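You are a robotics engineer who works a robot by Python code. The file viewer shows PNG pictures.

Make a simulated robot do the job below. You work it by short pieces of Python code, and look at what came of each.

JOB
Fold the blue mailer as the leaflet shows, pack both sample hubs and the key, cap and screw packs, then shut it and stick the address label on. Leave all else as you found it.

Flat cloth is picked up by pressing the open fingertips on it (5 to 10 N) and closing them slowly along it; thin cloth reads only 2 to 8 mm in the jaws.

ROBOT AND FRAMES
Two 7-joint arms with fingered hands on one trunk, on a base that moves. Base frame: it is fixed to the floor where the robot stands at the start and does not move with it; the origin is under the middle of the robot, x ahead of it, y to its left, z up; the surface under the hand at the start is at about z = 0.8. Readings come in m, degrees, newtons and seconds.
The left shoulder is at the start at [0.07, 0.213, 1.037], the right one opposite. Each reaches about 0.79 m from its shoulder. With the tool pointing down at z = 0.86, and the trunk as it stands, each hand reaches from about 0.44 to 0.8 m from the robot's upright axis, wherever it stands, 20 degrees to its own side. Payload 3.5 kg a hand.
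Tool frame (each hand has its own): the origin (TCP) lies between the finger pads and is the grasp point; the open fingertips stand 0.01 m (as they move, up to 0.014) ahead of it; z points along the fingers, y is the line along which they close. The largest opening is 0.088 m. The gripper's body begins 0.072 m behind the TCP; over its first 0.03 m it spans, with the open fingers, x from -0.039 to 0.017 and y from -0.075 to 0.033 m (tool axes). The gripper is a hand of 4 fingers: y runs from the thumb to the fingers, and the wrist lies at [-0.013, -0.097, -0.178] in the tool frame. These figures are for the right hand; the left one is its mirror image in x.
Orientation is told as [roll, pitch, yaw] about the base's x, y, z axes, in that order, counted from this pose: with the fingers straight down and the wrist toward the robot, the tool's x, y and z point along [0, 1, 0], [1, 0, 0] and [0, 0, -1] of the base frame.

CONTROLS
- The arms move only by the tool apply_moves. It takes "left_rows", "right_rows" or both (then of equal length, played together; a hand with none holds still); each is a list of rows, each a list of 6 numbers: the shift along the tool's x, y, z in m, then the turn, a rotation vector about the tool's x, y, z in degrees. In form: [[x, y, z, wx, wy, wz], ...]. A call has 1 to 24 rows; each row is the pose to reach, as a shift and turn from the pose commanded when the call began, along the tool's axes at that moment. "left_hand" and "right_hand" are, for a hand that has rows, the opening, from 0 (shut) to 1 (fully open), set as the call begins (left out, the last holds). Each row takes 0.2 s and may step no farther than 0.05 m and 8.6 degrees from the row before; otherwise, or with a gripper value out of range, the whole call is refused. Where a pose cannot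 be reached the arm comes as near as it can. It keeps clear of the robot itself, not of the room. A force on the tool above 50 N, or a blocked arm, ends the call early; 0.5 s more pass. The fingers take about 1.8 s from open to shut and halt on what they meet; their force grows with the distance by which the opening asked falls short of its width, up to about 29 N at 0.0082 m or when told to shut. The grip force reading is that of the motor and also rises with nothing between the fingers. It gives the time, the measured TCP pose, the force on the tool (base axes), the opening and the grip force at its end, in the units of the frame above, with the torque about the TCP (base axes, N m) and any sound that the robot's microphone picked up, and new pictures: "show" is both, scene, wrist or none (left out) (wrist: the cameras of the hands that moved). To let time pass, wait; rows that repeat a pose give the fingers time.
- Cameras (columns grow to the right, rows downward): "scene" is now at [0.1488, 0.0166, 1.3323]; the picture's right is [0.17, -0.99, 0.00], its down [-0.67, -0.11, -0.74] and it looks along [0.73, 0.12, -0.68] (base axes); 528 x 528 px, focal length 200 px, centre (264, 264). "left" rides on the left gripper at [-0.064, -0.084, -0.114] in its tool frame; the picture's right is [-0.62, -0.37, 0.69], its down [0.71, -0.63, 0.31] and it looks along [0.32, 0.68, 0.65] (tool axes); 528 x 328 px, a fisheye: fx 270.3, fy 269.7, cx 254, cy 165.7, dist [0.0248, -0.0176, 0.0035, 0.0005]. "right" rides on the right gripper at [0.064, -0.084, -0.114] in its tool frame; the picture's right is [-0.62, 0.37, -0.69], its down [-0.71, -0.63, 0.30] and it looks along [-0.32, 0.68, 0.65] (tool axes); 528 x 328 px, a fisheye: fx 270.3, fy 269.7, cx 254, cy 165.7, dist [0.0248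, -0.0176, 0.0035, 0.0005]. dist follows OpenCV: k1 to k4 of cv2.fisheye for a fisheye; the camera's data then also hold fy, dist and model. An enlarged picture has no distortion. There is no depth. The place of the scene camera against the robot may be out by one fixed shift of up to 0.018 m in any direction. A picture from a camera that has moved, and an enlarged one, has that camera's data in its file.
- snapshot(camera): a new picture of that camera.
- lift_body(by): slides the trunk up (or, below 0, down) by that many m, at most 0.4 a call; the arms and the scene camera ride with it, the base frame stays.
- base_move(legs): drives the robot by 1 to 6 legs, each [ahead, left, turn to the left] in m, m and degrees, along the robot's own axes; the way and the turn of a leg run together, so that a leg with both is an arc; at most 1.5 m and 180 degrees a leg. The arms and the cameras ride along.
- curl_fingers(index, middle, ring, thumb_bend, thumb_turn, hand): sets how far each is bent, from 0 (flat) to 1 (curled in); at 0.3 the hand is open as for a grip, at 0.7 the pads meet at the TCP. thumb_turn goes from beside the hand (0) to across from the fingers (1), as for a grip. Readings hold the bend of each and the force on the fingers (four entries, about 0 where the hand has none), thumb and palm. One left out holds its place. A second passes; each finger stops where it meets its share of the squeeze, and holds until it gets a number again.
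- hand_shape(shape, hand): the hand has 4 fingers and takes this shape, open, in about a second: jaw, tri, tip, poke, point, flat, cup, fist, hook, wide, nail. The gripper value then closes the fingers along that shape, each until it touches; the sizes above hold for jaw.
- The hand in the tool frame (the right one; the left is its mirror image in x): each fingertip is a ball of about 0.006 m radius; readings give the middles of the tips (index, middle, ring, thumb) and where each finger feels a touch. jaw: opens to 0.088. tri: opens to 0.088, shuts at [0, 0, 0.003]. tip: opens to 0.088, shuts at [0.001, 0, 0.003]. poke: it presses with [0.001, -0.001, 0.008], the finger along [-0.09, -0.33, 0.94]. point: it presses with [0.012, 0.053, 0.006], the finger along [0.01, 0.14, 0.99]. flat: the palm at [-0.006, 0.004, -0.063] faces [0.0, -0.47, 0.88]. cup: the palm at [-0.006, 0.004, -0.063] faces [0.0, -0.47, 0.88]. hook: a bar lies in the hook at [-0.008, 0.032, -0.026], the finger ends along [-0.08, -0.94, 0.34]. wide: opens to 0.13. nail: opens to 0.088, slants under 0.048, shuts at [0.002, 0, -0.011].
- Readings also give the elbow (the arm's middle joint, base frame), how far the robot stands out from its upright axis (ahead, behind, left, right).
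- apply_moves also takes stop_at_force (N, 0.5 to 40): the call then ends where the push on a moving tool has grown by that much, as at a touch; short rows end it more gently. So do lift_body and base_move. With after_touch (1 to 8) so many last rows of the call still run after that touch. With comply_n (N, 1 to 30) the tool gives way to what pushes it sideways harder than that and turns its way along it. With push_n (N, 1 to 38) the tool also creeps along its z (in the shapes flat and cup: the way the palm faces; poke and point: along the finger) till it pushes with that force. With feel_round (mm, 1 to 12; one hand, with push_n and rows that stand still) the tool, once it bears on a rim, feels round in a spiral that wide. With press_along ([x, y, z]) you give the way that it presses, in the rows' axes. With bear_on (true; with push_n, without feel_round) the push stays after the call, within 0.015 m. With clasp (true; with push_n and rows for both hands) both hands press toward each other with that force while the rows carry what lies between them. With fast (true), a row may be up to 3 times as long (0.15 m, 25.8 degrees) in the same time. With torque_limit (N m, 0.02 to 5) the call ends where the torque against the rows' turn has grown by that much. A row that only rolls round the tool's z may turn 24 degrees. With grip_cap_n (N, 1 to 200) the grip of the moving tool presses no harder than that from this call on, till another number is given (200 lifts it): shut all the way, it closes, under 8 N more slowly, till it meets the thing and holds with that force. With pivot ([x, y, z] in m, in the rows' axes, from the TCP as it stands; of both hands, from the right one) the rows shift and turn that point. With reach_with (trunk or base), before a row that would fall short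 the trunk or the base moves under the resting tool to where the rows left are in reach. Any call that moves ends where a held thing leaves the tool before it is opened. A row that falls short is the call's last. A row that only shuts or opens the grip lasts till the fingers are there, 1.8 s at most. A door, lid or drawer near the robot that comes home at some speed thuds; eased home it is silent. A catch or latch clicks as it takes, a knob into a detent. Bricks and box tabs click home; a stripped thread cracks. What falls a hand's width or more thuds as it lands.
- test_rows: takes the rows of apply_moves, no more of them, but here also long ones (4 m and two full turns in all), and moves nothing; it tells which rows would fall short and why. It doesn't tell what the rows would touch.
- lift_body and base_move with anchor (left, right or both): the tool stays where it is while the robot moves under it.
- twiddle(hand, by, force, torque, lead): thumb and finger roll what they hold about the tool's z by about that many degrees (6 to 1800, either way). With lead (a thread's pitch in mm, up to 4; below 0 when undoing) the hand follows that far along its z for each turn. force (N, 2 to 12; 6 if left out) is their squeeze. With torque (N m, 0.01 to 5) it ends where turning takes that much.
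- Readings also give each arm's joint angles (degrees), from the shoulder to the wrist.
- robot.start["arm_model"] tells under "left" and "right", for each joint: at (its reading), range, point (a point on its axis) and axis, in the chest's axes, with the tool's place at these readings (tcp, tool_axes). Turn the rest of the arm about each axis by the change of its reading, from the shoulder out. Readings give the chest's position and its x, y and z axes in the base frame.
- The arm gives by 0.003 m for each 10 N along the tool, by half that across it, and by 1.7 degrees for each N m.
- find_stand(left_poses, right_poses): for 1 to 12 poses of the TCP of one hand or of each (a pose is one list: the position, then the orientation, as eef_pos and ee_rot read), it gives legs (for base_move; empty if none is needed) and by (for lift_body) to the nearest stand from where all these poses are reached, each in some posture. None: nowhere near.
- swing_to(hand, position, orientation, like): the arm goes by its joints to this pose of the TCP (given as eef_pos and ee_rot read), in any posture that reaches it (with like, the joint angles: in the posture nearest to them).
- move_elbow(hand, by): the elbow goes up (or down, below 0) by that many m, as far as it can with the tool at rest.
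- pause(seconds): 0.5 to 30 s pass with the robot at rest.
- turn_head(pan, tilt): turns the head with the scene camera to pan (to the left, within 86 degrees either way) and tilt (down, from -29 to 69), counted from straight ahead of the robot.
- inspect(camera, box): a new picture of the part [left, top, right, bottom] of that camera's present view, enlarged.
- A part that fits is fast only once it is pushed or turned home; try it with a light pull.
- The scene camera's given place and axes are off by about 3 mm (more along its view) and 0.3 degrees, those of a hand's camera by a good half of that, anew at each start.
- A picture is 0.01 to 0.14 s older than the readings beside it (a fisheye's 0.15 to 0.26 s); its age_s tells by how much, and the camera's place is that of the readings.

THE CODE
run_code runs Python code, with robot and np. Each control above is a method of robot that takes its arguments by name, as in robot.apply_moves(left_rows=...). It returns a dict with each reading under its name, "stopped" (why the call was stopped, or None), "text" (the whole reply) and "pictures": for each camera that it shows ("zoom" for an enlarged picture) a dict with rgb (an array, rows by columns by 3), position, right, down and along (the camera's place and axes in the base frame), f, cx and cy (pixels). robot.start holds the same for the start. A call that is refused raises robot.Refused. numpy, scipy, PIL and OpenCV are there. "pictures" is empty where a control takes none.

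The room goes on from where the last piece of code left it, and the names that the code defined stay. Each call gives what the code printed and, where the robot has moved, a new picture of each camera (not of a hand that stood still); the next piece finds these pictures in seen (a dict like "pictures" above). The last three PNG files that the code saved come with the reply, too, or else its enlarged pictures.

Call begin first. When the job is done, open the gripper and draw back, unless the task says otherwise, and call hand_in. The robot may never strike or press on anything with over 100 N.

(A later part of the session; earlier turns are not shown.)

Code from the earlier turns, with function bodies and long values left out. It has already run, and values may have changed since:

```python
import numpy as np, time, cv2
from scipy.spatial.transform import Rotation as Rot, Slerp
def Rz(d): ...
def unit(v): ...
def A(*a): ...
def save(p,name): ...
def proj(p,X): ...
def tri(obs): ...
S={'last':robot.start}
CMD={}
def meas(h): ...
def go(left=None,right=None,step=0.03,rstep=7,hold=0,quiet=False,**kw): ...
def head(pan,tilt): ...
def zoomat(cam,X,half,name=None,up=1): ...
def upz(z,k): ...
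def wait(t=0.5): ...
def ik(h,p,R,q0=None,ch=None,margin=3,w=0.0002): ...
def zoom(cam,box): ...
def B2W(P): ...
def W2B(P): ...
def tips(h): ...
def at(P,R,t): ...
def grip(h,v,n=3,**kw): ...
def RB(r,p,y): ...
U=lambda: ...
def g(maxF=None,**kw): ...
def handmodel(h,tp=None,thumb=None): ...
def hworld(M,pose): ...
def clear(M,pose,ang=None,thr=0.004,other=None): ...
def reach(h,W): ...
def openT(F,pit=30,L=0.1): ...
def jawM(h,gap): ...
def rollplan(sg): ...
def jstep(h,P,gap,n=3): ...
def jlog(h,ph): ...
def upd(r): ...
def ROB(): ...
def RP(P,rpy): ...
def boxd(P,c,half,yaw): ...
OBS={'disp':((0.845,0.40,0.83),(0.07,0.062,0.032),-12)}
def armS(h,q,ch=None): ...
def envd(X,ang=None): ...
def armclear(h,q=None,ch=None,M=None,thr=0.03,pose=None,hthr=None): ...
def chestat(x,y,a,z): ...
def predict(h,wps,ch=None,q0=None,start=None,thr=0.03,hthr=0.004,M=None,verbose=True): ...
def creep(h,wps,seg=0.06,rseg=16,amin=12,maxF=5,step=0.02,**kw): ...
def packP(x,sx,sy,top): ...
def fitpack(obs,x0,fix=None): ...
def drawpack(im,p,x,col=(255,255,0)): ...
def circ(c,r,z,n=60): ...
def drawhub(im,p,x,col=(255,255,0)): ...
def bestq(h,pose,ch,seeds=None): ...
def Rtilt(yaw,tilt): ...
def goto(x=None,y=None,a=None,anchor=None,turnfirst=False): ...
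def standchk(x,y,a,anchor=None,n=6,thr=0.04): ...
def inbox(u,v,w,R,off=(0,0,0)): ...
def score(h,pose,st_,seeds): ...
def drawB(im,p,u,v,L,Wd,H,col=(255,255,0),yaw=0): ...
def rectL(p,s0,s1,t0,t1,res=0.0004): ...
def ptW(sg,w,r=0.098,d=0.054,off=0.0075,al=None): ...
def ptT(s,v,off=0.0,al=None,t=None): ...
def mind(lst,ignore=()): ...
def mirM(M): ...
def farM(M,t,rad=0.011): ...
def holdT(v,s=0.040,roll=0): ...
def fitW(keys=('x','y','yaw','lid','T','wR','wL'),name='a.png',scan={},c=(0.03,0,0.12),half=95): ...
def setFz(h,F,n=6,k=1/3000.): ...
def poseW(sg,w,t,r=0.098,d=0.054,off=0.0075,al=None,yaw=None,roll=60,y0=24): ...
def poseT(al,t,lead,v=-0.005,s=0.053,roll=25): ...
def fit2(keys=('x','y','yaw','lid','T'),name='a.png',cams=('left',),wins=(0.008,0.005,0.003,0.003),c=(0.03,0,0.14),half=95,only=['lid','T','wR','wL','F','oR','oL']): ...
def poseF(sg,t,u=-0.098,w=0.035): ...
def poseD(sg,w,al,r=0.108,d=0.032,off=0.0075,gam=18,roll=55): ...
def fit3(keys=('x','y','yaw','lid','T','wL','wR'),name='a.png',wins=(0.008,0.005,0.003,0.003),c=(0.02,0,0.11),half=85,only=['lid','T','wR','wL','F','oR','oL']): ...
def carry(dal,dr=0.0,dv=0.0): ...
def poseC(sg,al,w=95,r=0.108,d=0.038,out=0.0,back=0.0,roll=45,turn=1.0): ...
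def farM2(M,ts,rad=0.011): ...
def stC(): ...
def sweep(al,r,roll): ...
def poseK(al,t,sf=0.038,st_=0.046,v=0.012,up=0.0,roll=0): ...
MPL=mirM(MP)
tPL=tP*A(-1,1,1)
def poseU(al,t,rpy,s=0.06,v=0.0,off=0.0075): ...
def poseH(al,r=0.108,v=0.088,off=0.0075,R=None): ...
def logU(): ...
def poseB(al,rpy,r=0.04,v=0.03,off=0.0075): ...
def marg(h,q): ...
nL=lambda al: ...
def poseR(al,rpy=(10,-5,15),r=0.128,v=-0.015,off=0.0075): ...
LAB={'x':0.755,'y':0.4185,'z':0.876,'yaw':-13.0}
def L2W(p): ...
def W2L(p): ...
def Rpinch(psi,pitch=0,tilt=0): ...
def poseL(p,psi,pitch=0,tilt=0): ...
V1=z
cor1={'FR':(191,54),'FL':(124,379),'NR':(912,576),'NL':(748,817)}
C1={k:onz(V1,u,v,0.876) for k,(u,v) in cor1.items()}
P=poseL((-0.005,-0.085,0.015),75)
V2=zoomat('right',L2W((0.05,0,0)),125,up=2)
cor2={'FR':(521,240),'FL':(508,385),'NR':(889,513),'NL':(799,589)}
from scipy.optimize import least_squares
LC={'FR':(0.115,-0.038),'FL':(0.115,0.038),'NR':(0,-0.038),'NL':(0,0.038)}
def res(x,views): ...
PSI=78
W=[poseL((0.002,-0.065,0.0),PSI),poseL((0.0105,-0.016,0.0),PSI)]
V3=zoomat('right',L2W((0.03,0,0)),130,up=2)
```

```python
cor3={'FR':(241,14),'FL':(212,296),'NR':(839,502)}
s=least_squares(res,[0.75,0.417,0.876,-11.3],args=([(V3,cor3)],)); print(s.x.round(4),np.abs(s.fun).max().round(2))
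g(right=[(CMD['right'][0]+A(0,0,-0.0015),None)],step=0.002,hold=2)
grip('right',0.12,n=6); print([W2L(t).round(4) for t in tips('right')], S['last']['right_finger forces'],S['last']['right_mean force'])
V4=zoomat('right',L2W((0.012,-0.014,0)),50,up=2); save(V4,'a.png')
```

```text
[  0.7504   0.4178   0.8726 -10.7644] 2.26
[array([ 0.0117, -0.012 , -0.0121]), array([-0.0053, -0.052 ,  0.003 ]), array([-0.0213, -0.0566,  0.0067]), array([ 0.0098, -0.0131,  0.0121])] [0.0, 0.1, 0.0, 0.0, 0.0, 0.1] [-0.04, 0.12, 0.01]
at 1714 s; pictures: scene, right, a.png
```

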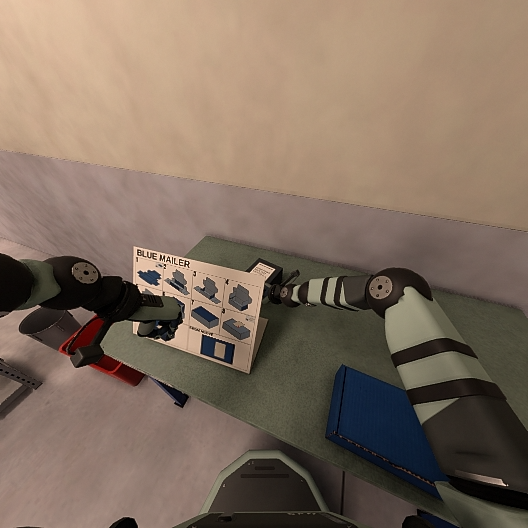

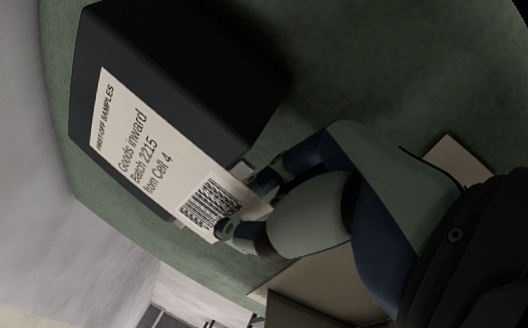

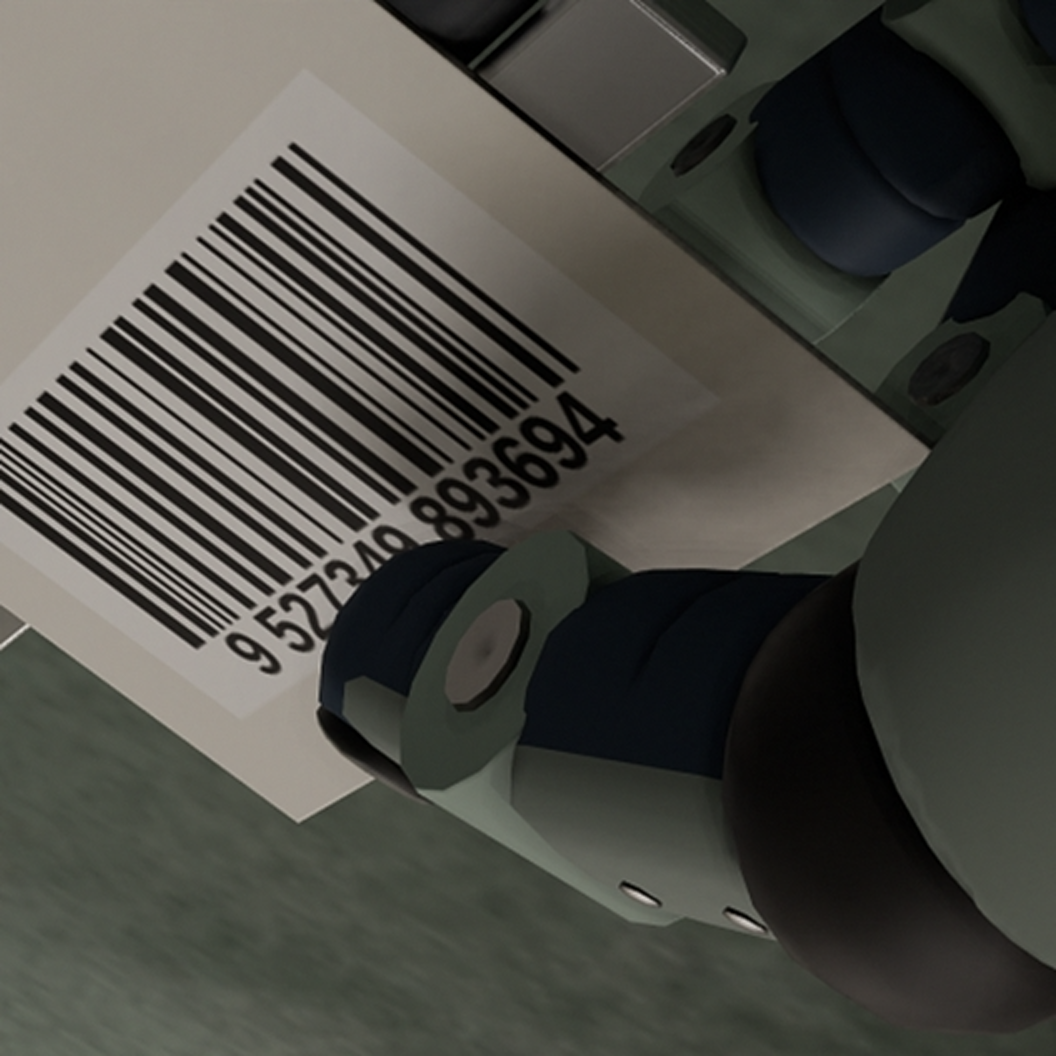

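```python
r=grip('right',0.0,n=8,grip_cap_n=12); print([W2L(t).round(4) for t in tips('right')], S['last']['right_finger forces'],S['last']['right_mean force'],S['last']['right_finger_gap'],S['last']['right_grasp_force'],S['last']['right_torque'])
print(S['last']['right_fingertips'],[l for l in S['last']['text'].split('\n') if 'touch' in l or 'sound' in l])
V4=zoomat('right',L2W((0.03,0,0)),130,up=2); save(V4,'a.png')
```

```text
[array([ 0.012 , -0.0138, -0.0015]), array([-0.0082, -0.0622,  0.0025]), array([-0.0226, -0.0652,  0.004 ]), array([ 0.0092, -0.0134,  0.0044])] [11.3, 0.0, 0.0, 0.0, 11.2, 0.0] [-0.16, -0.16, -0.23] 0.0 11.6 [-0.01, 0.03, -0.04]
[[0.0019, 0.0016, 0.0024], [-0.0075, -0.0023, -0.0492], [-0.021, -0.0038, -0.0552], [-0.0009, -0.0043, 0.0021]] ['right_touch: [[0.0013, -0.0005, 0.003], -, -, [0.0014, -0.0009, 0.0033]]']
at 1716 s; pictures: scene, right, a.png
```

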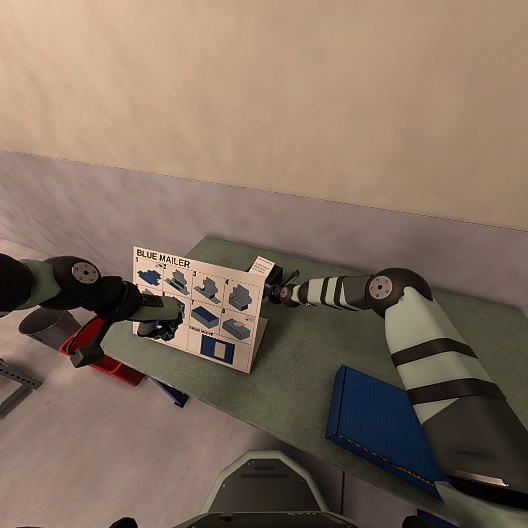

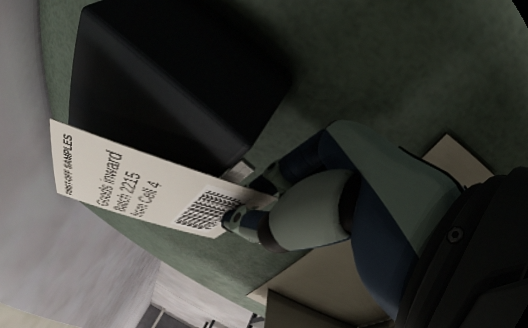

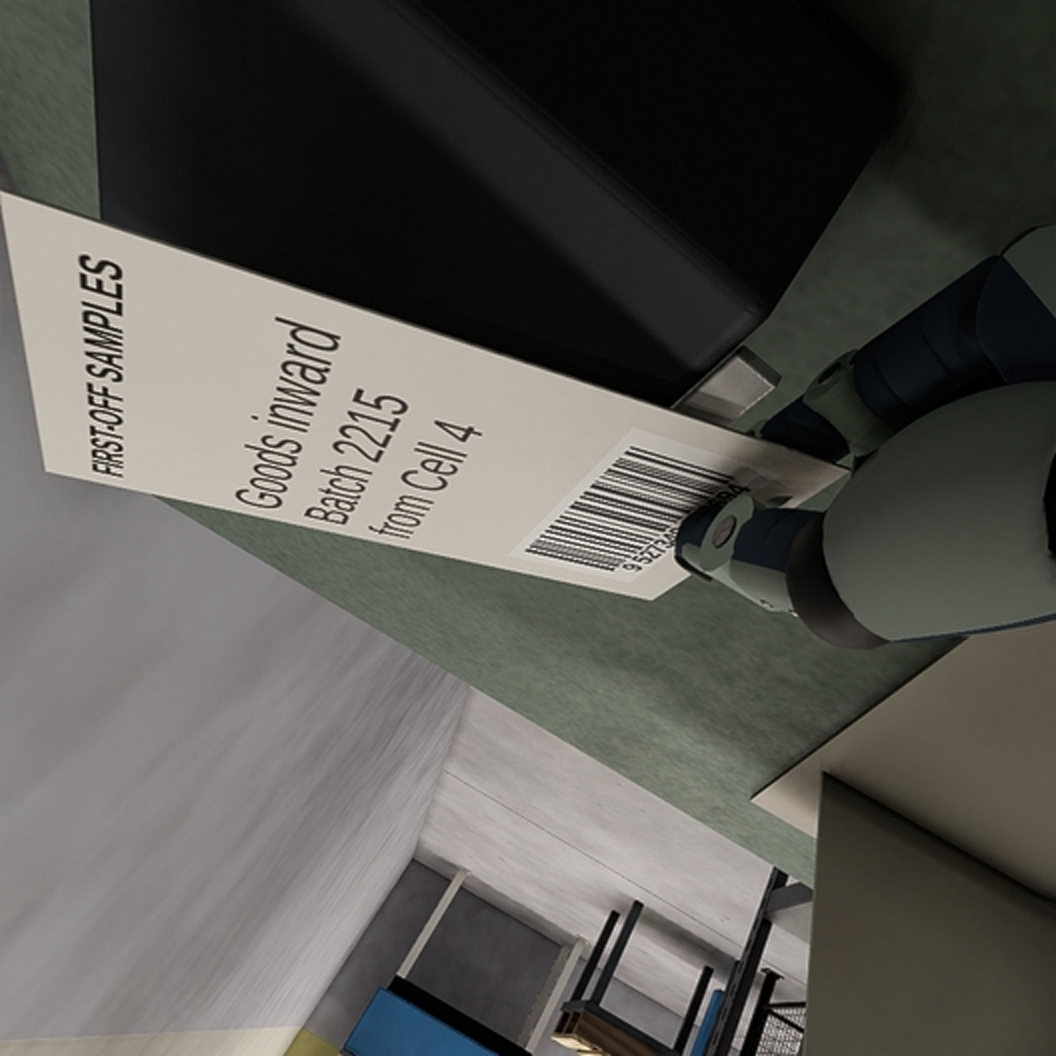

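```python
g(right=[(CMD['right'][0]+A(0,0,0.012),None),(CMD['right'][0]+Rz(LAB['yaw'])@A(-0.002,-0.03,0.045),None)],step=0.004,hold=3,maxF=4)
print(S['last']['right_fingertips'],S['last']['right_finger forces'],S['last']['right_mean force'])
V5=upz(zoom('right',[20,50,300,328]),2); save(V5,'a.png')
z=zoomat('scene',CMD['right'][0]+A(0.04,0,0.01),30,up=2); save(z,'b.png'); V5s=z
```

```text
[[0.0019, 0.0016, 0.0024], [-0.0075, -0.0023, -0.0492], [-0.0205, -0.0029, -0.0559], [0.0013, -0.0051, 0.0027]] [13.5, 0.0, 0.0, 0.0, 13.5, 0.0] [0.21, -0.12, -0.13]
at 1719 s; pictures: scene, right, a.png, b.png
```

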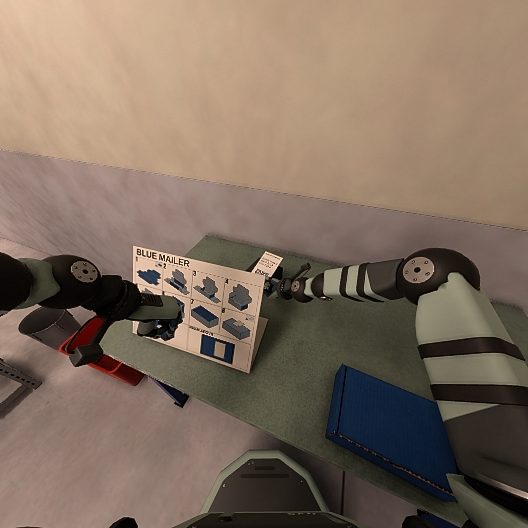

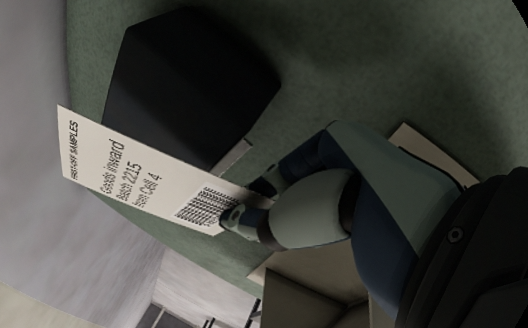

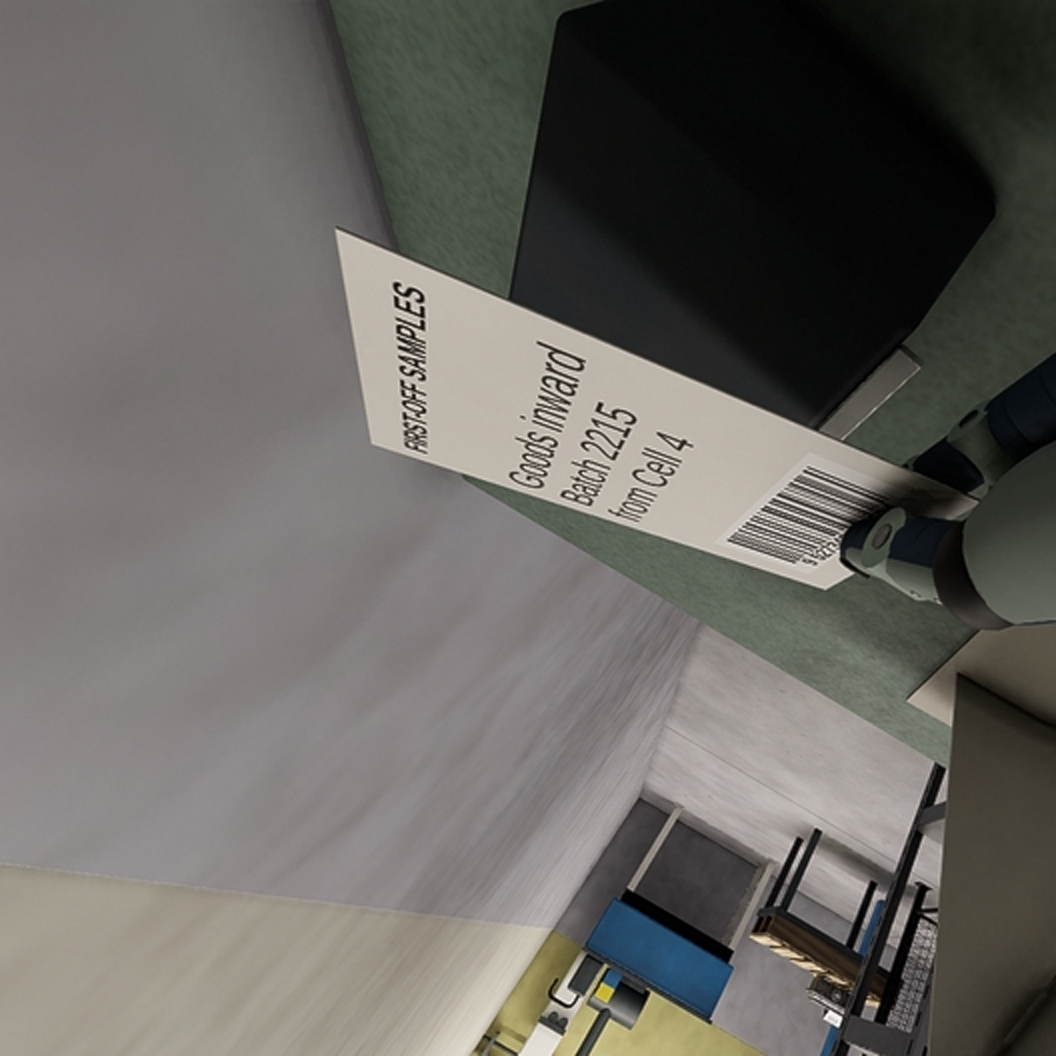

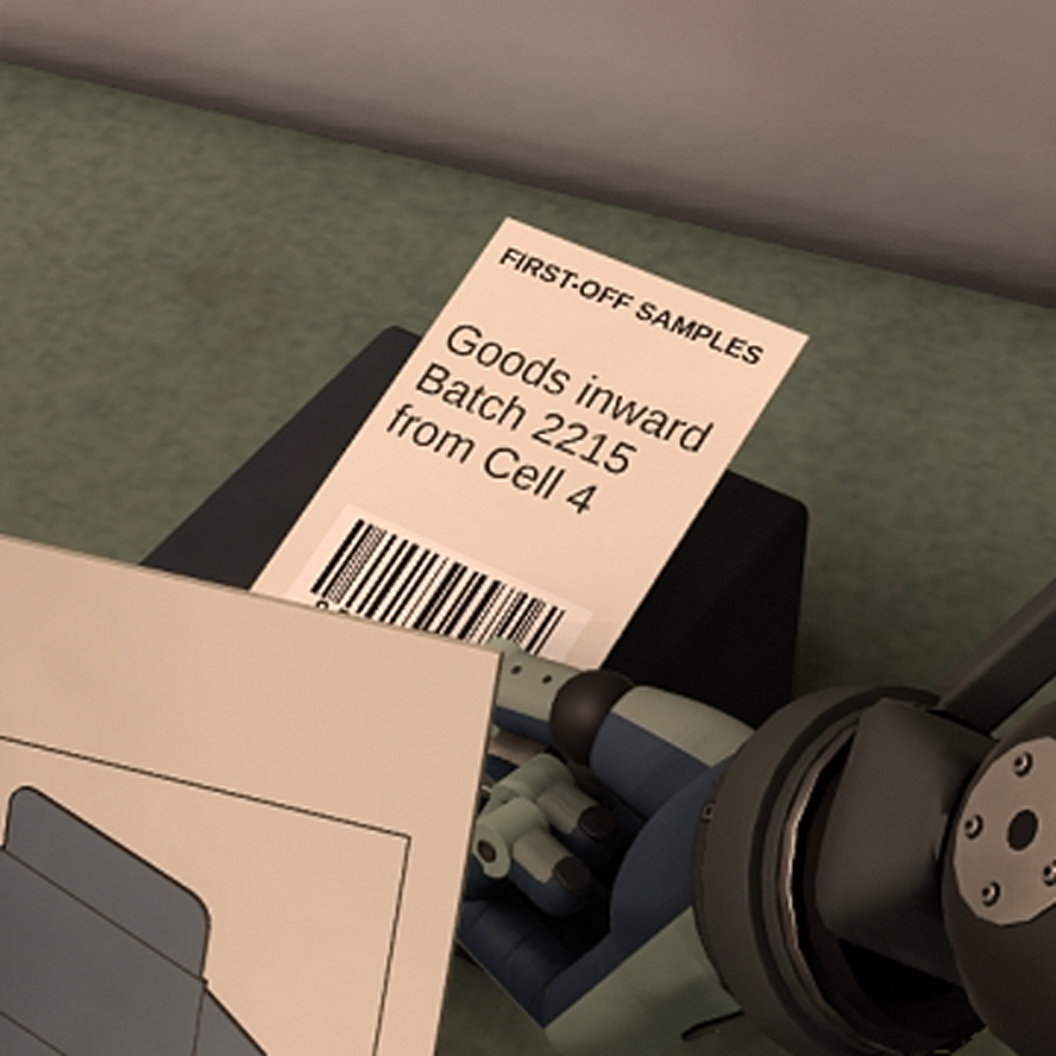

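```python
from scipy.ndimage import map_coordinates, gaussian_filter
LQ=np.array([[0,-0.038,0],[0.115,-0.038,0],[0.115,0.038,0],[0,0.038,0]])
def labpts(T,X): return T[0]+np.asarray(X)@T[1].T
def Tx(T0,x): return (T0[0]+x[:3]*0.001, Rot.from_rotvec(np.radians(x[3:6])).as_matrix()@T0[1])
def fitlab_pts(V,c,T0,pinch=None):
    def f(x):
        T=Tx(T0,x); o=[(proj(V,labpts(T,[(*LC[k],0)]))[0]-c[k])/V['f']*1000 for k in c]
        o=list(np.ravel(o))
        if pinch is not None: o.append((pinch-T[0])@T[1][:,2]*2000)
        return o
    s=least_squares(f,np.zeros(6)); return Tx(T0,s.x),np.abs(s.fun).max()
def fitlab(Vs,T0,pinch=None,wins=(0.012,0.006,0.004),dof=(0,1,2,3,4,5),mincon=25):
    Gs=[gaussian_filter(V['rgb'][...,0].astype(float),1.2) for V in Vs]; T=T0
    for win in wins:
        obs=[]
        for V,G in zip(Vs,Gs):
            cen=proj(V,labpts(T,[[0.0575,0,0]]))[0]
            for i in range(4):
                X=LQ[i]+np.linspace(0.03,0.97,30)[:,None]*(LQ[(i+1)%4]-LQ[i]); p=proj(V,labpts(T,X)); d=unit(p[-1]-p[0]); n=A(d[1],-d[0])
                if n@(p[15]-cen)<0: n=-n
                w=max(win*V['f'],4); ts=np.arange(-w,w+0.01,0.5)
                for Xk,pk in zip(X,p):
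                    q=pk+ts[:,None]*n
                    if q.min()<2 or q.max()>G.shape[0]-3: continue
                    pr=map_coordinates(G,[q[:,1],q[:,0]],order=1); gr=-np.gradient(pr); j=gr.argmax()
                    if 3<j<len(ts)-4 and pr[max(j-8,0)]-pr[min(j+8,len(ts)-1)]>mincon and pr[max(j-8,0)]>0.55*np.percentile(G,97): obs.append((V,Xk,q[j],n))
        def f(y):
            x=np.zeros(6); x[list(dof)]=y; TT=Tx(T,x); o=[]
            for V in Vs:
                ob=[a for a in obs if a[0] is V]
                if ob: o+=list(((proj(V,labpts(TT,[a[1] for a in ob]))-[a[2] for a in ob])*[a[3] for a in ob]).sum(1)/V['f']*1000)
            if pinch is not None: o.append((pinch-TT[0])@TT[1][:,2]*2000)
            return o
        s=least_squares(f,np.zeros(len(dof)),loss='cauchy',f_scale=1.0); x=np.zeros(6); x[list(dof)]=s.x; T=Tx(T,x)
    print('   n',len(obs),'med res',np.median(np.abs(s.fun)).round(2))
    return T
def drawlab(V,T,name=None,col=(255,0,0),im=None):
    im=np.ascontiguousarray(V['rgb'].copy() if im is None else im); p=proj(V,labpts(T,LQ)); cv2.polylines(im,[np.round(p*16).astype(np.int32)],True,col,1,cv2.LINE_AA,4)
    if name: save(im,name)
    return im
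def pinchW():
    t=tips('right'); return (t[0]+t[3])/2
def eul(Rm): return Rot.from_matrix(Rm).as_euler('xyz',degrees=True).round(1)
T0=(L2W((0,0,0))+Rz(LAB['yaw'])@A(-0.002,-0.03,0.043),Rz(LAB['yaw'])@Rot.from_euler('y',-15,degrees=True).as_matrix())
T,e=fitlab_pts(V5,{'FR':(336,229),'FL':(371,443),'NL':(826,589),'NR':(980,503)},T0,pinchW()); print(e,T[0],eul(T[1]))
T=fitlab([V5],T,pinchW(),wins=(0.008,0.004)); print(T[0],eul(T[1]),'pinch in label',(T[1].T@(pinchW()-T[0])).round(4))
def toTool(T): p,Rm=meas('right'); return (Rm.T@(T[0]-p),Rm.T@T[1])
def fromTool(Tt,pose=None): p,Rm=pose or meas('right'); return (p+Rm@Tt[0],Rm@Tt[1])
TL=toTool(T)
drawlab(V5,T,'a.png'); drawlab(V5s,T,'b.png')
Pb=poseL((-0.01,-0.17,0.10),80); print(predict('right',[Pb],thr=0.05))
```

```text
3.7394911703863607 [0.745  0.3873 0.9136] [ -1.3 -19.  -11.3]
   n 93 med res 0.09
[0.7453 0.3871 0.9135] [ -1.1 -19.  -11. ] pinch in label [ 0.0103 -0.0119  0.0021]
pred right {} ikerr 0.0000 q [130  26  18 114 -15  10 119]
({}, array([130.4331,  26.0406,  18.0738, 113.7047, -14.9833,   9.6826, 118.7614]), np.float64(1.6865001171899278e-06))
at 1719 s; pictures: a.png, b.png
```

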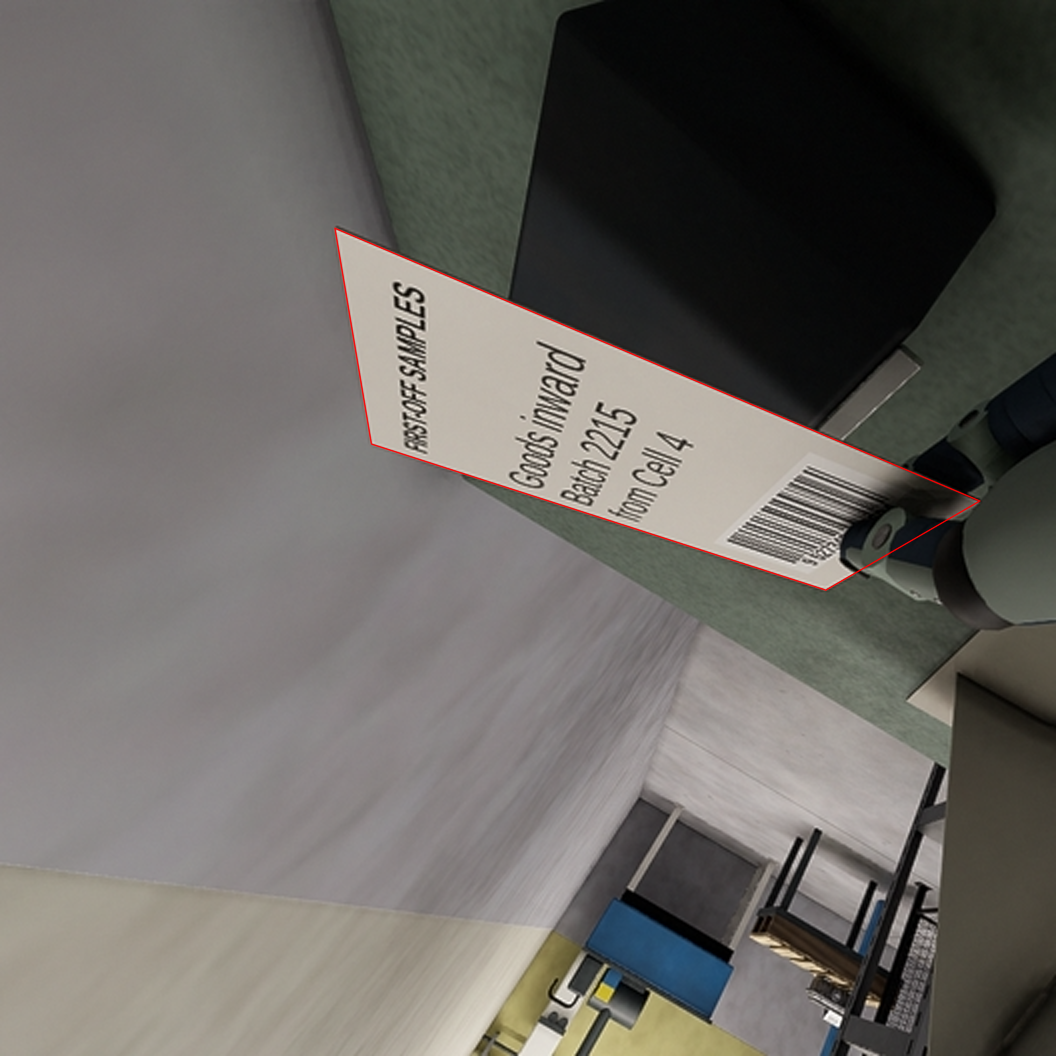

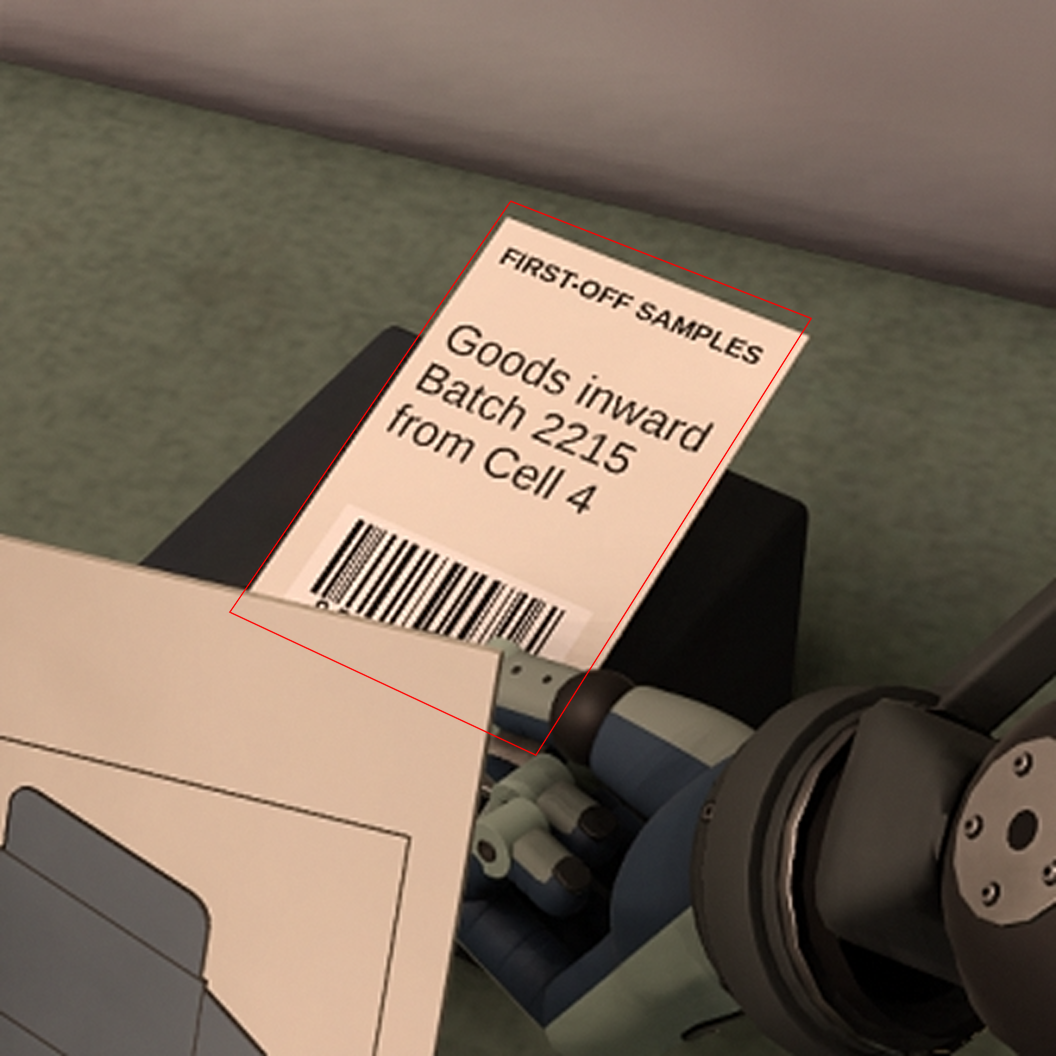

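```python
Pb2=poseL((-0.02,-0.27,0.11),80); print(predict('right',[Pb,Pb2],thr=0.05))
g(right=[Pb,Pb2],step=0.015,hold=2,maxF=4)
def relab(name='a.png',wins=(0.02,0.01,0.005,0.004)):
    global TL
    V=upz(zoom('right',[20,50,300,328]),2); T=fitlab([V],fromTool(TL),pinchW(),wins=wins); TL=toTool(T)
    print('  label',T[0].round(4),eul(T[1]),'pinch',(T[1].T@(pinchW()-T[0])).round(4),S['last']['right_finger forces'][0])
    if name: drawlab(V,T,name)
    return V,T
relab()
print(standchk(0.0,0.03,10))
```

```text
pred right {} ikerr 0.0000 q [144  40   3 127 -18   5 105]
({}, array([144.0733,  40.4199,   2.5408, 127.3679, -17.5071,   5.4319, 104.9313]), np.float64(1.9749428862598996e-06))
   n 51 med res 0.06
  label [0.6742 0.1834 0.9811] [ -3.5 -10.7  -5.4] pinch [ 0.0069 -0.0223  0.0001] 12.1
standchk {}
{}
at 1723 s; pictures: scene, right, a.png
```

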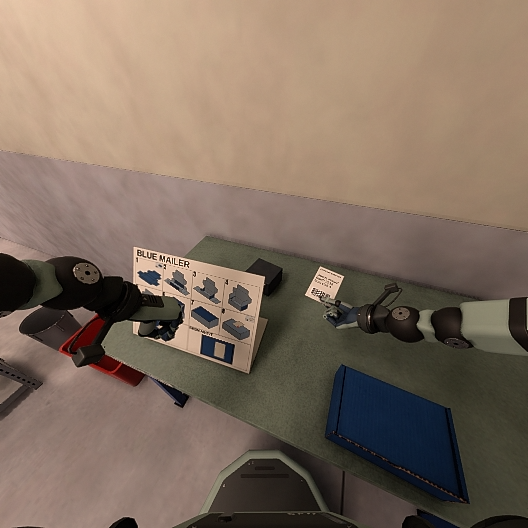

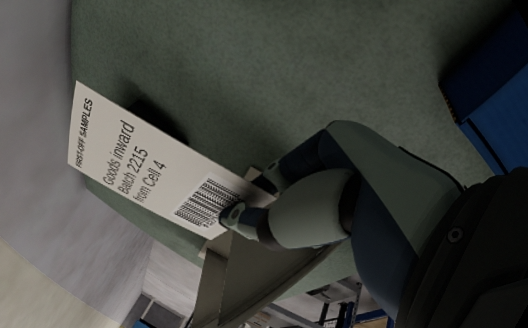

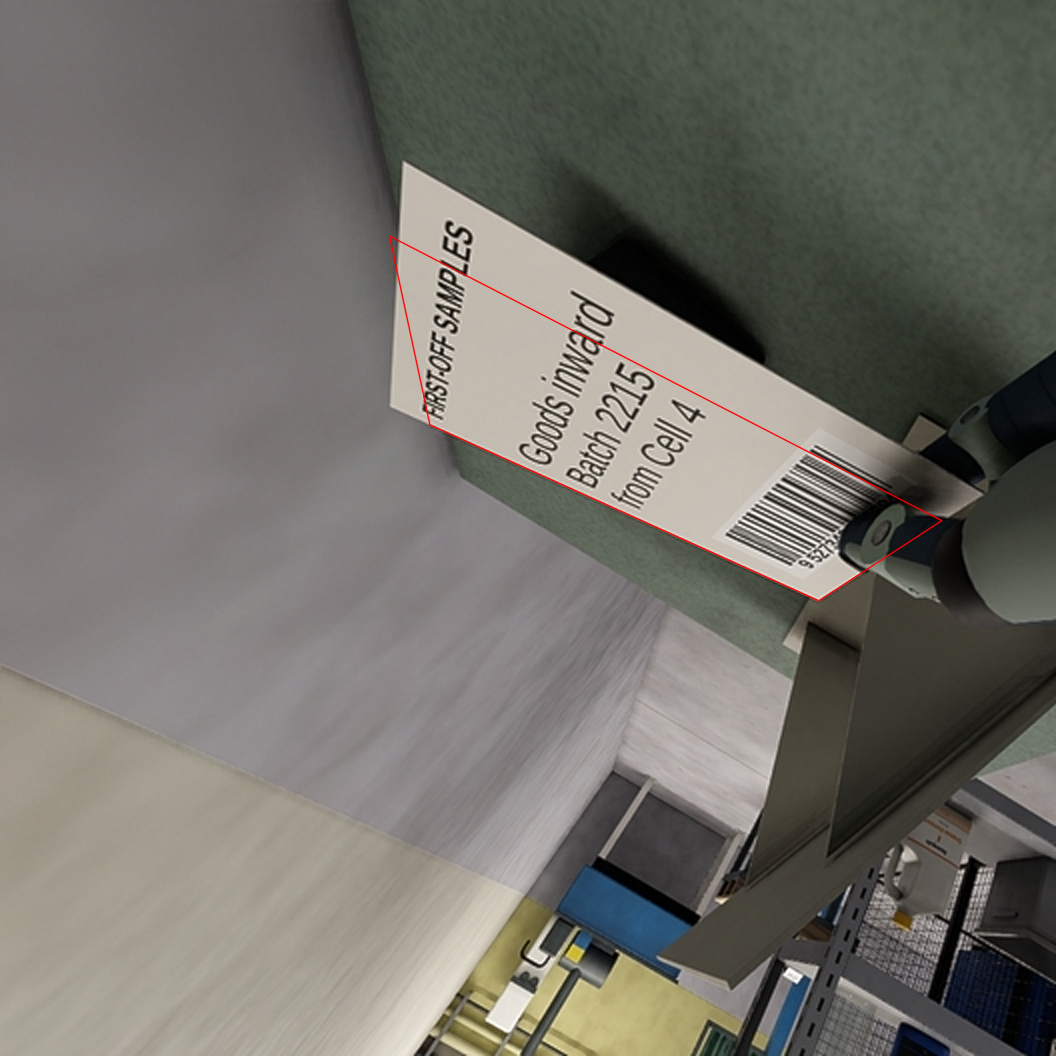

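```python
def initlab(V,T0,pinch):
    G=gaussian_filter(V['rgb'][...,0].astype(float),1.5); gy,gx=np.gradient(G); best=(-1,None)
    X=np.vstack([LQ[i]+np.linspace(0.05,0.95,16)[:,None]*(LQ[(i+1)%4]-LQ[i]) for i in range(3)]); pl=T0[1].T@(pinch-T0[0]); pl[2]=0
    Gb=gaussian_filter(np.hypot(gx,gy)*(cv2.dilate(cv2.morphologyEx(G,cv2.MORPH_CLOSE,np.ones((15,15))),np.ones((5,5)))>0),3)
    Gc=gaussian_filter(cv2.morphologyEx(V['rgb'][...,0],cv2.MORPH_CLOSE,np.ones((17,17),np.uint8)).astype(float),3); gy,gx=np.gradient(Gc); Gb=np.sqrt(np.hypot(gx,gy))
    for a in np.arange(-12,12.1,2):
        for b in np.arange(-20,20.1,1.5):
            for c in np.arange(-9,9.1,1.5):
                Rm=T0[1]@Rot.from_euler('xyz',[a,b,c],degrees=True).as_matrix(); T=(pinch-Rm@pl,Rm); p=proj(V,labpts(T,X))
                sc=map_coordinates(Gb,[p[:,1],p[:,0]],order=1).sum()
                if sc>best[0]: best=(sc,T)
    return best[1]
V=upz(zoom('right',[20,50,300,328]),2)
T,e=fitlab_pts(V,{'FR':(403,162),'FL':(390,406),'NL':(819,601),'NR':(985,490)},fromTool(TL),pinchW())
T=fitlab([V],T,pinchW(),wins=(0.006,0.004)); TL=toTool(T); print(T[0].round(4),eul(T[1]),'pinch',(T[1].T@(pinchW()-T[0])).round(4),S['last']['right_fingertips'])
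def relab(name='a.png',init=True,quiet=False):
    global TL
    V=upz(zoom('right',[20,50,300,328]),2); T=fromTool(TL)
    if init: T=initlab(V,T,pinchW())
    T=fitlab([V],T,pinchW(),wins=(0.015,0.008,0.004)); TL=toTool(T)
    print('  label',T[0].round(4),eul(T[1]),'in tool',eul(Rpinch(78)@TL[1]),'pinch',(T[1].T@(pinchW()-T[0])).round(4),S['last']['right_finger forces'][0])
    if name: drawlab(V,T,name)
    return V,T
_=relab()
```

```text
n 97 med res 0.08
[0.673  0.173  0.9813] [  4.  -12.5  -9.9] pinch [ 0.0079 -0.0111  0.0016] [[0.0024, 0.0027, 0.0032], [-0.0075, -0.0023, -0.0492], [-0.0205, -0.0029, -0.0559], [0.0005, -0.0032, 0.0021]]
   n 99 med res 0.06
  label [0.673  0.1729 0.9814] [  3.9 -12.5 -10. ] in tool [  4.  -12.6  -0.6] pinch [ 0.008  -0.0111  0.0015] 12.1
at 1723 s; pictures: a.png
```

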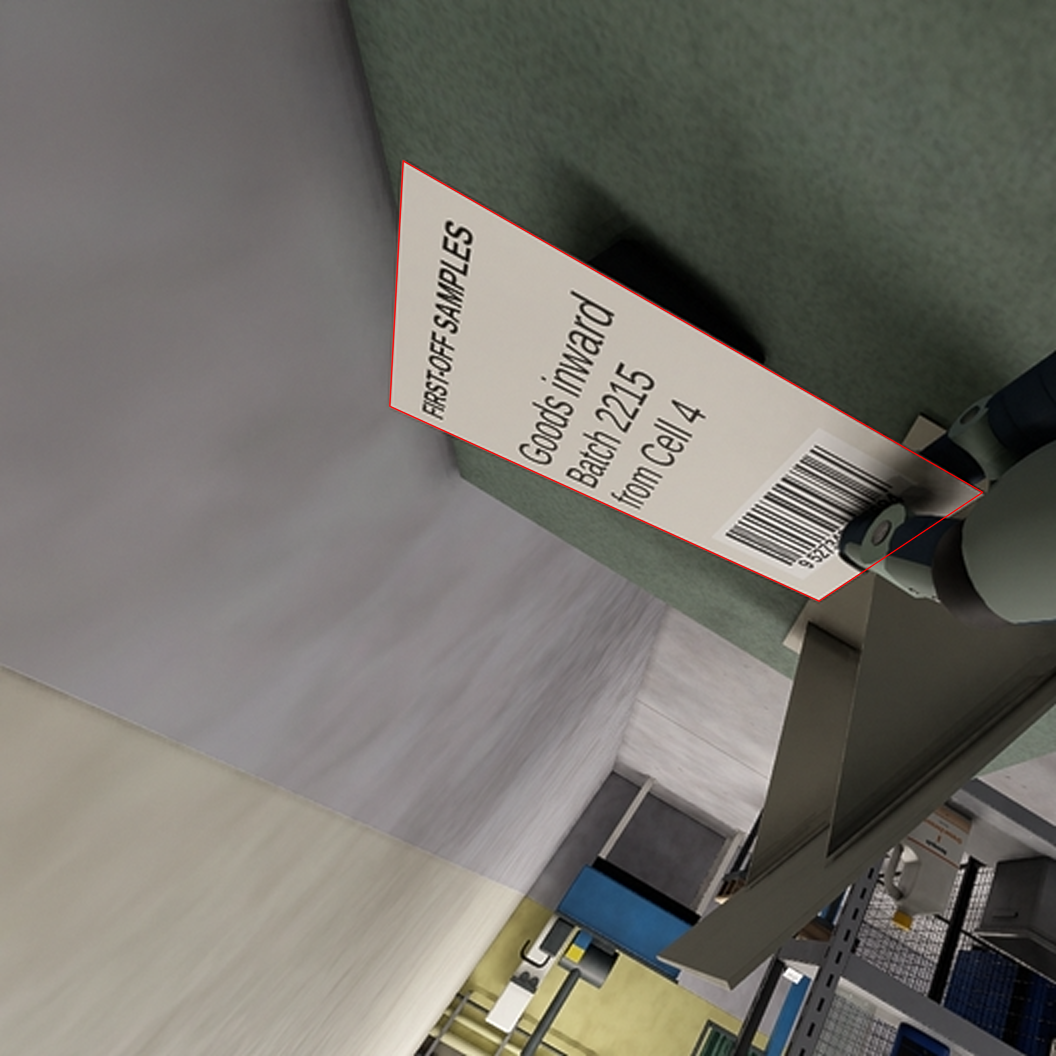

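```python
def tcpl(): return (TL[1].T@(A(0.001,-0.001,0.003)-TL[0])).round(4)
print(tcpl())
wait(1.0); _=relab(); print(tcpl(),S['last']['clock'],S['last']['right_fingertips'])
```

```text
[ 0.0078 -0.0106  0.0023]
   n 100 med res 0.22
  label [0.6724 0.1726 0.9816] [  3.8 -12.6 -10.1] in tool [  3.9 -12.7  -0.5] pinch [ 0.0082 -0.0107  0.0012] 11.9
[ 0.008  -0.0102  0.002 ] 1724.3 [[0.0024, 0.0027, 0.0032], [-0.0075, -0.0023, -0.0492], [-0.0205, -0.0029, -0.0559], [0.0005, -0.0032, 0.0021]]
at 1724 s; pictures: scene, a.png
```

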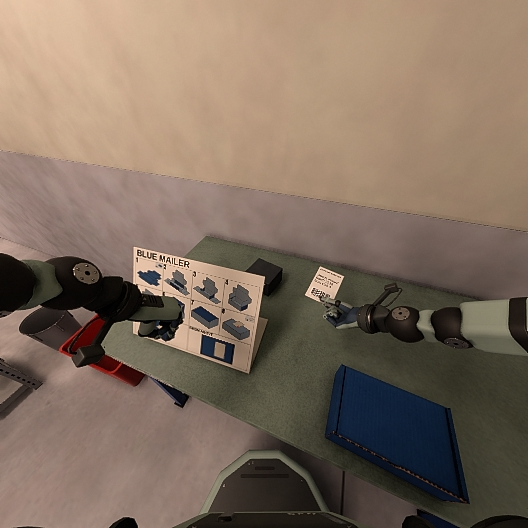

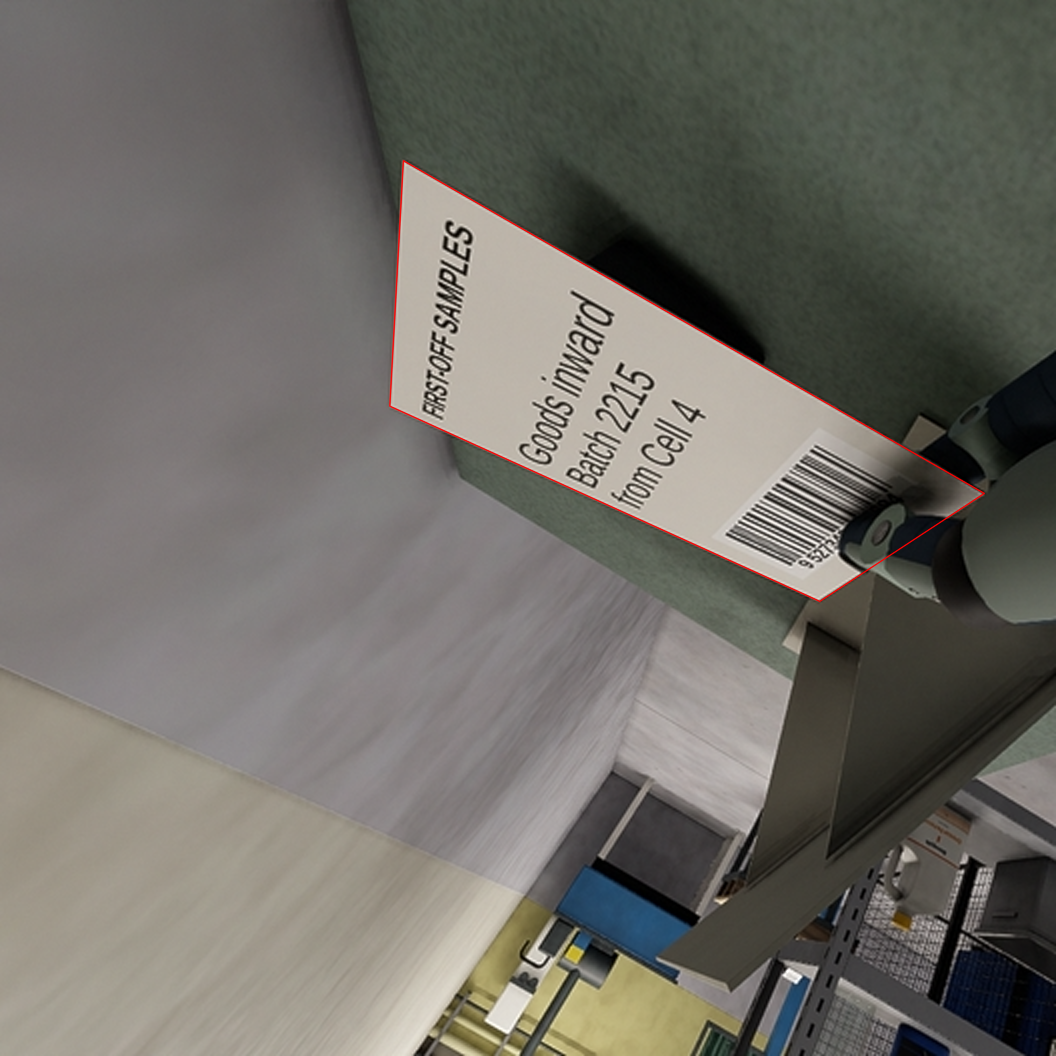

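```python
def lidw(u): return 0.0797-(0.077-u)*0.0227
def labT(th,up=0.0,du=0.0,dv=0.0):
    Rm=U()@Rot.from_euler('y',th,degrees=True).as_matrix(); far=B2W((0.0573+du,-0.020+dv,lidw(0.0573)+0.0008+up)); return (far-Rm@A(0.115,0,0),Rm)
def toolfor(T): Rm=T[1]@TL[1].T; return (T[0]-Rm@TL[0],Rm)
MR=handmodel('right')
for th in (14,16,18,20,22):
    P=toolfor(labT(th)); hw=hworld(MR,P)
    print(th,W2B(P[0]).round(3),{k:round(float((X[:,2]-X[:,3]).min()-0.8-0.078)*1000) for k,X in hw.items()},clear(MR,P,thr=0.008))
rpyP=(-5,-20,-45)
def posePin(u=0.0495,v=-0.026,w=0.089,rpy=None): return at(B2W((u,v,w)),RB(*(rpy or rpyP)),tPL)
print('finger',(U().T@posePin()[1]@A(0.09,-0.33,0.94)).round(2),clear(farM(MPL,tPL),posePin(),thr=0.015))
qR=np.array(S['last']['right_joint angles']); qL=np.array(S['last']['left_joint angles'])
for stand in [(-0.12,0.0,0,1.138),(-0.08,0.0,0,1.138),(-0.05,0.0,0,1.138),(-0.05,0.03,5,1.138),(-0.02,0.03,0,1.138)]:
    ch=chestat(*stand); o=[]
    for P in (toolfor(labT(19,up=0.05)),toolfor(labT(19)),toolfor(labT(19,du=-0.05))):
        q,e,ea=ik('right',*P,qR,ch); o.append((round(e*1000),q.round().astype(int).tolist()))
    ql,el,_=ik('left',*posePin(),qL,ch)
    print(stand,o,armclear('right',q,ch),'\n    L',round(el*1000),ql.round(),armclear('left',ql,ch))
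```

```text
14 [-0.048 -0.033  0.108] {'index': 9, 'middle': 14, 'ring': 27, 'thumb': 25, 'palm': 14, 'wrist': 70, 'cam': 83} []
16 [-0.047 -0.033  0.112] {'index': 13, 'middle': 19, 'ring': 32, 'thumb': 29, 'palm': 18, 'wrist': 74, 'cam': 83} []
18 [-0.046 -0.033  0.115] {'index': 17, 'middle': 23, 'ring': 37, 'thumb': 32, 'palm': 22, 'wrist': 78, 'cam': 84} []
20 [-0.044 -0.033  0.119] {'index': 20, 'middle': 27, 'ring': 42, 'thumb': 36, 'palm': 26, 'wrist': 81, 'cam': 85} []
22 [-0.043 -0.033  0.122] {'index': 24, 'middle': 32, 'ring': 46, 'thumb': 39, 'palm': 30, 'wrist': 84, 'cam': 85} []
finger [ 0.01 -0.   -1.  ] []
(-0.12, 0.0, 0, 1.138) [(0, [113, 27, 32, 73, -16, -61, 127]), (0, [106, 25, 31, 70, -17, -58, 124]), (0, [114, 27, 23, 87, -21, -48, 123])] {'hand-box': 29} 
    L 0 [ 93.   9.  60.  59.   7.  -9. -69.] {'hand-box': 4}
(-0.08, 0.0, 0, 1.138) [(0, [120, 28, 25, 86, -19, -53, 126]), (0, [113, 27, 24, 84, -20, -50, 123]), (0, [120, 28, 18, 98, -21, -42, 120])] {'hand-box': 29} 
    L 0 [ 96.  14.  59.  74.   7.   1. -68.] {'hand-box': 4}
(-0.05, 0.0, 0, 1.138) [(0, [125, 29, 21, 95, -20, -49, 125]), (0, [117, 28, 20, 93, -21, -45, 121]), (0, [123, 29, 15, 106, -21, -38, 118])] {'hand-box': 29} 
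    L 0 [ 98.  17.  58.  84.   6.   7. -67.] {'hand-box': 4}
(-0.05, 0.03, 5, 1.138) [(0, [131, 38, 12, 100, -18, -50, 120]), (0, [123, 37, 12, 97, -20, -47, 117]), (0, [129, 38, 6, 110, -19, -40, 112])] {'hand-box': 29} 
    L 0 [ 96.   4.  60.  74.   8.   4. -65.] {'hand-box': 4}
(-0.02, 0.03, 0, 1.138) [(0, [130, 33, 14, 103, -19, -48, 120]), (0, [122, 32, 14, 100, -21, -44, 116]), (0, [128, 34, 9, 113, -19, -37, 112])] {'hand-box': 29} 
    L 0 [ 99.  14.  58.  89.   7.  13. -64.] {'hand-box': 4}
at 1724 s; pictures: none, as the robot has not moved
```

```python
res_=standchk(-0.03,0.02,0)
if not res_:
    goto(-0.03,0.02,0); print(S['last']['robot x, y, heading'],S['last']['clock'])
    V,T=relab(); print(tcpl())
    head(-8,52)
```

```text
standchk {}
base [-0.0355, 0.0157, 0.2] None
[-0.0355, 0.0157, 0.2] 1727.3
   n 101 med res 0.05
  label [ 0.4675 -0.1236  0.9794] [  3.9 -13.1 -31.4] in tool [  3.9 -13.1  -0.2] pinch [ 0.0097 -0.0115  0.0027] 11.9
[ 0.0095 -0.011   0.0035]
at 1728 s; pictures: scene, right, left, a.png
```

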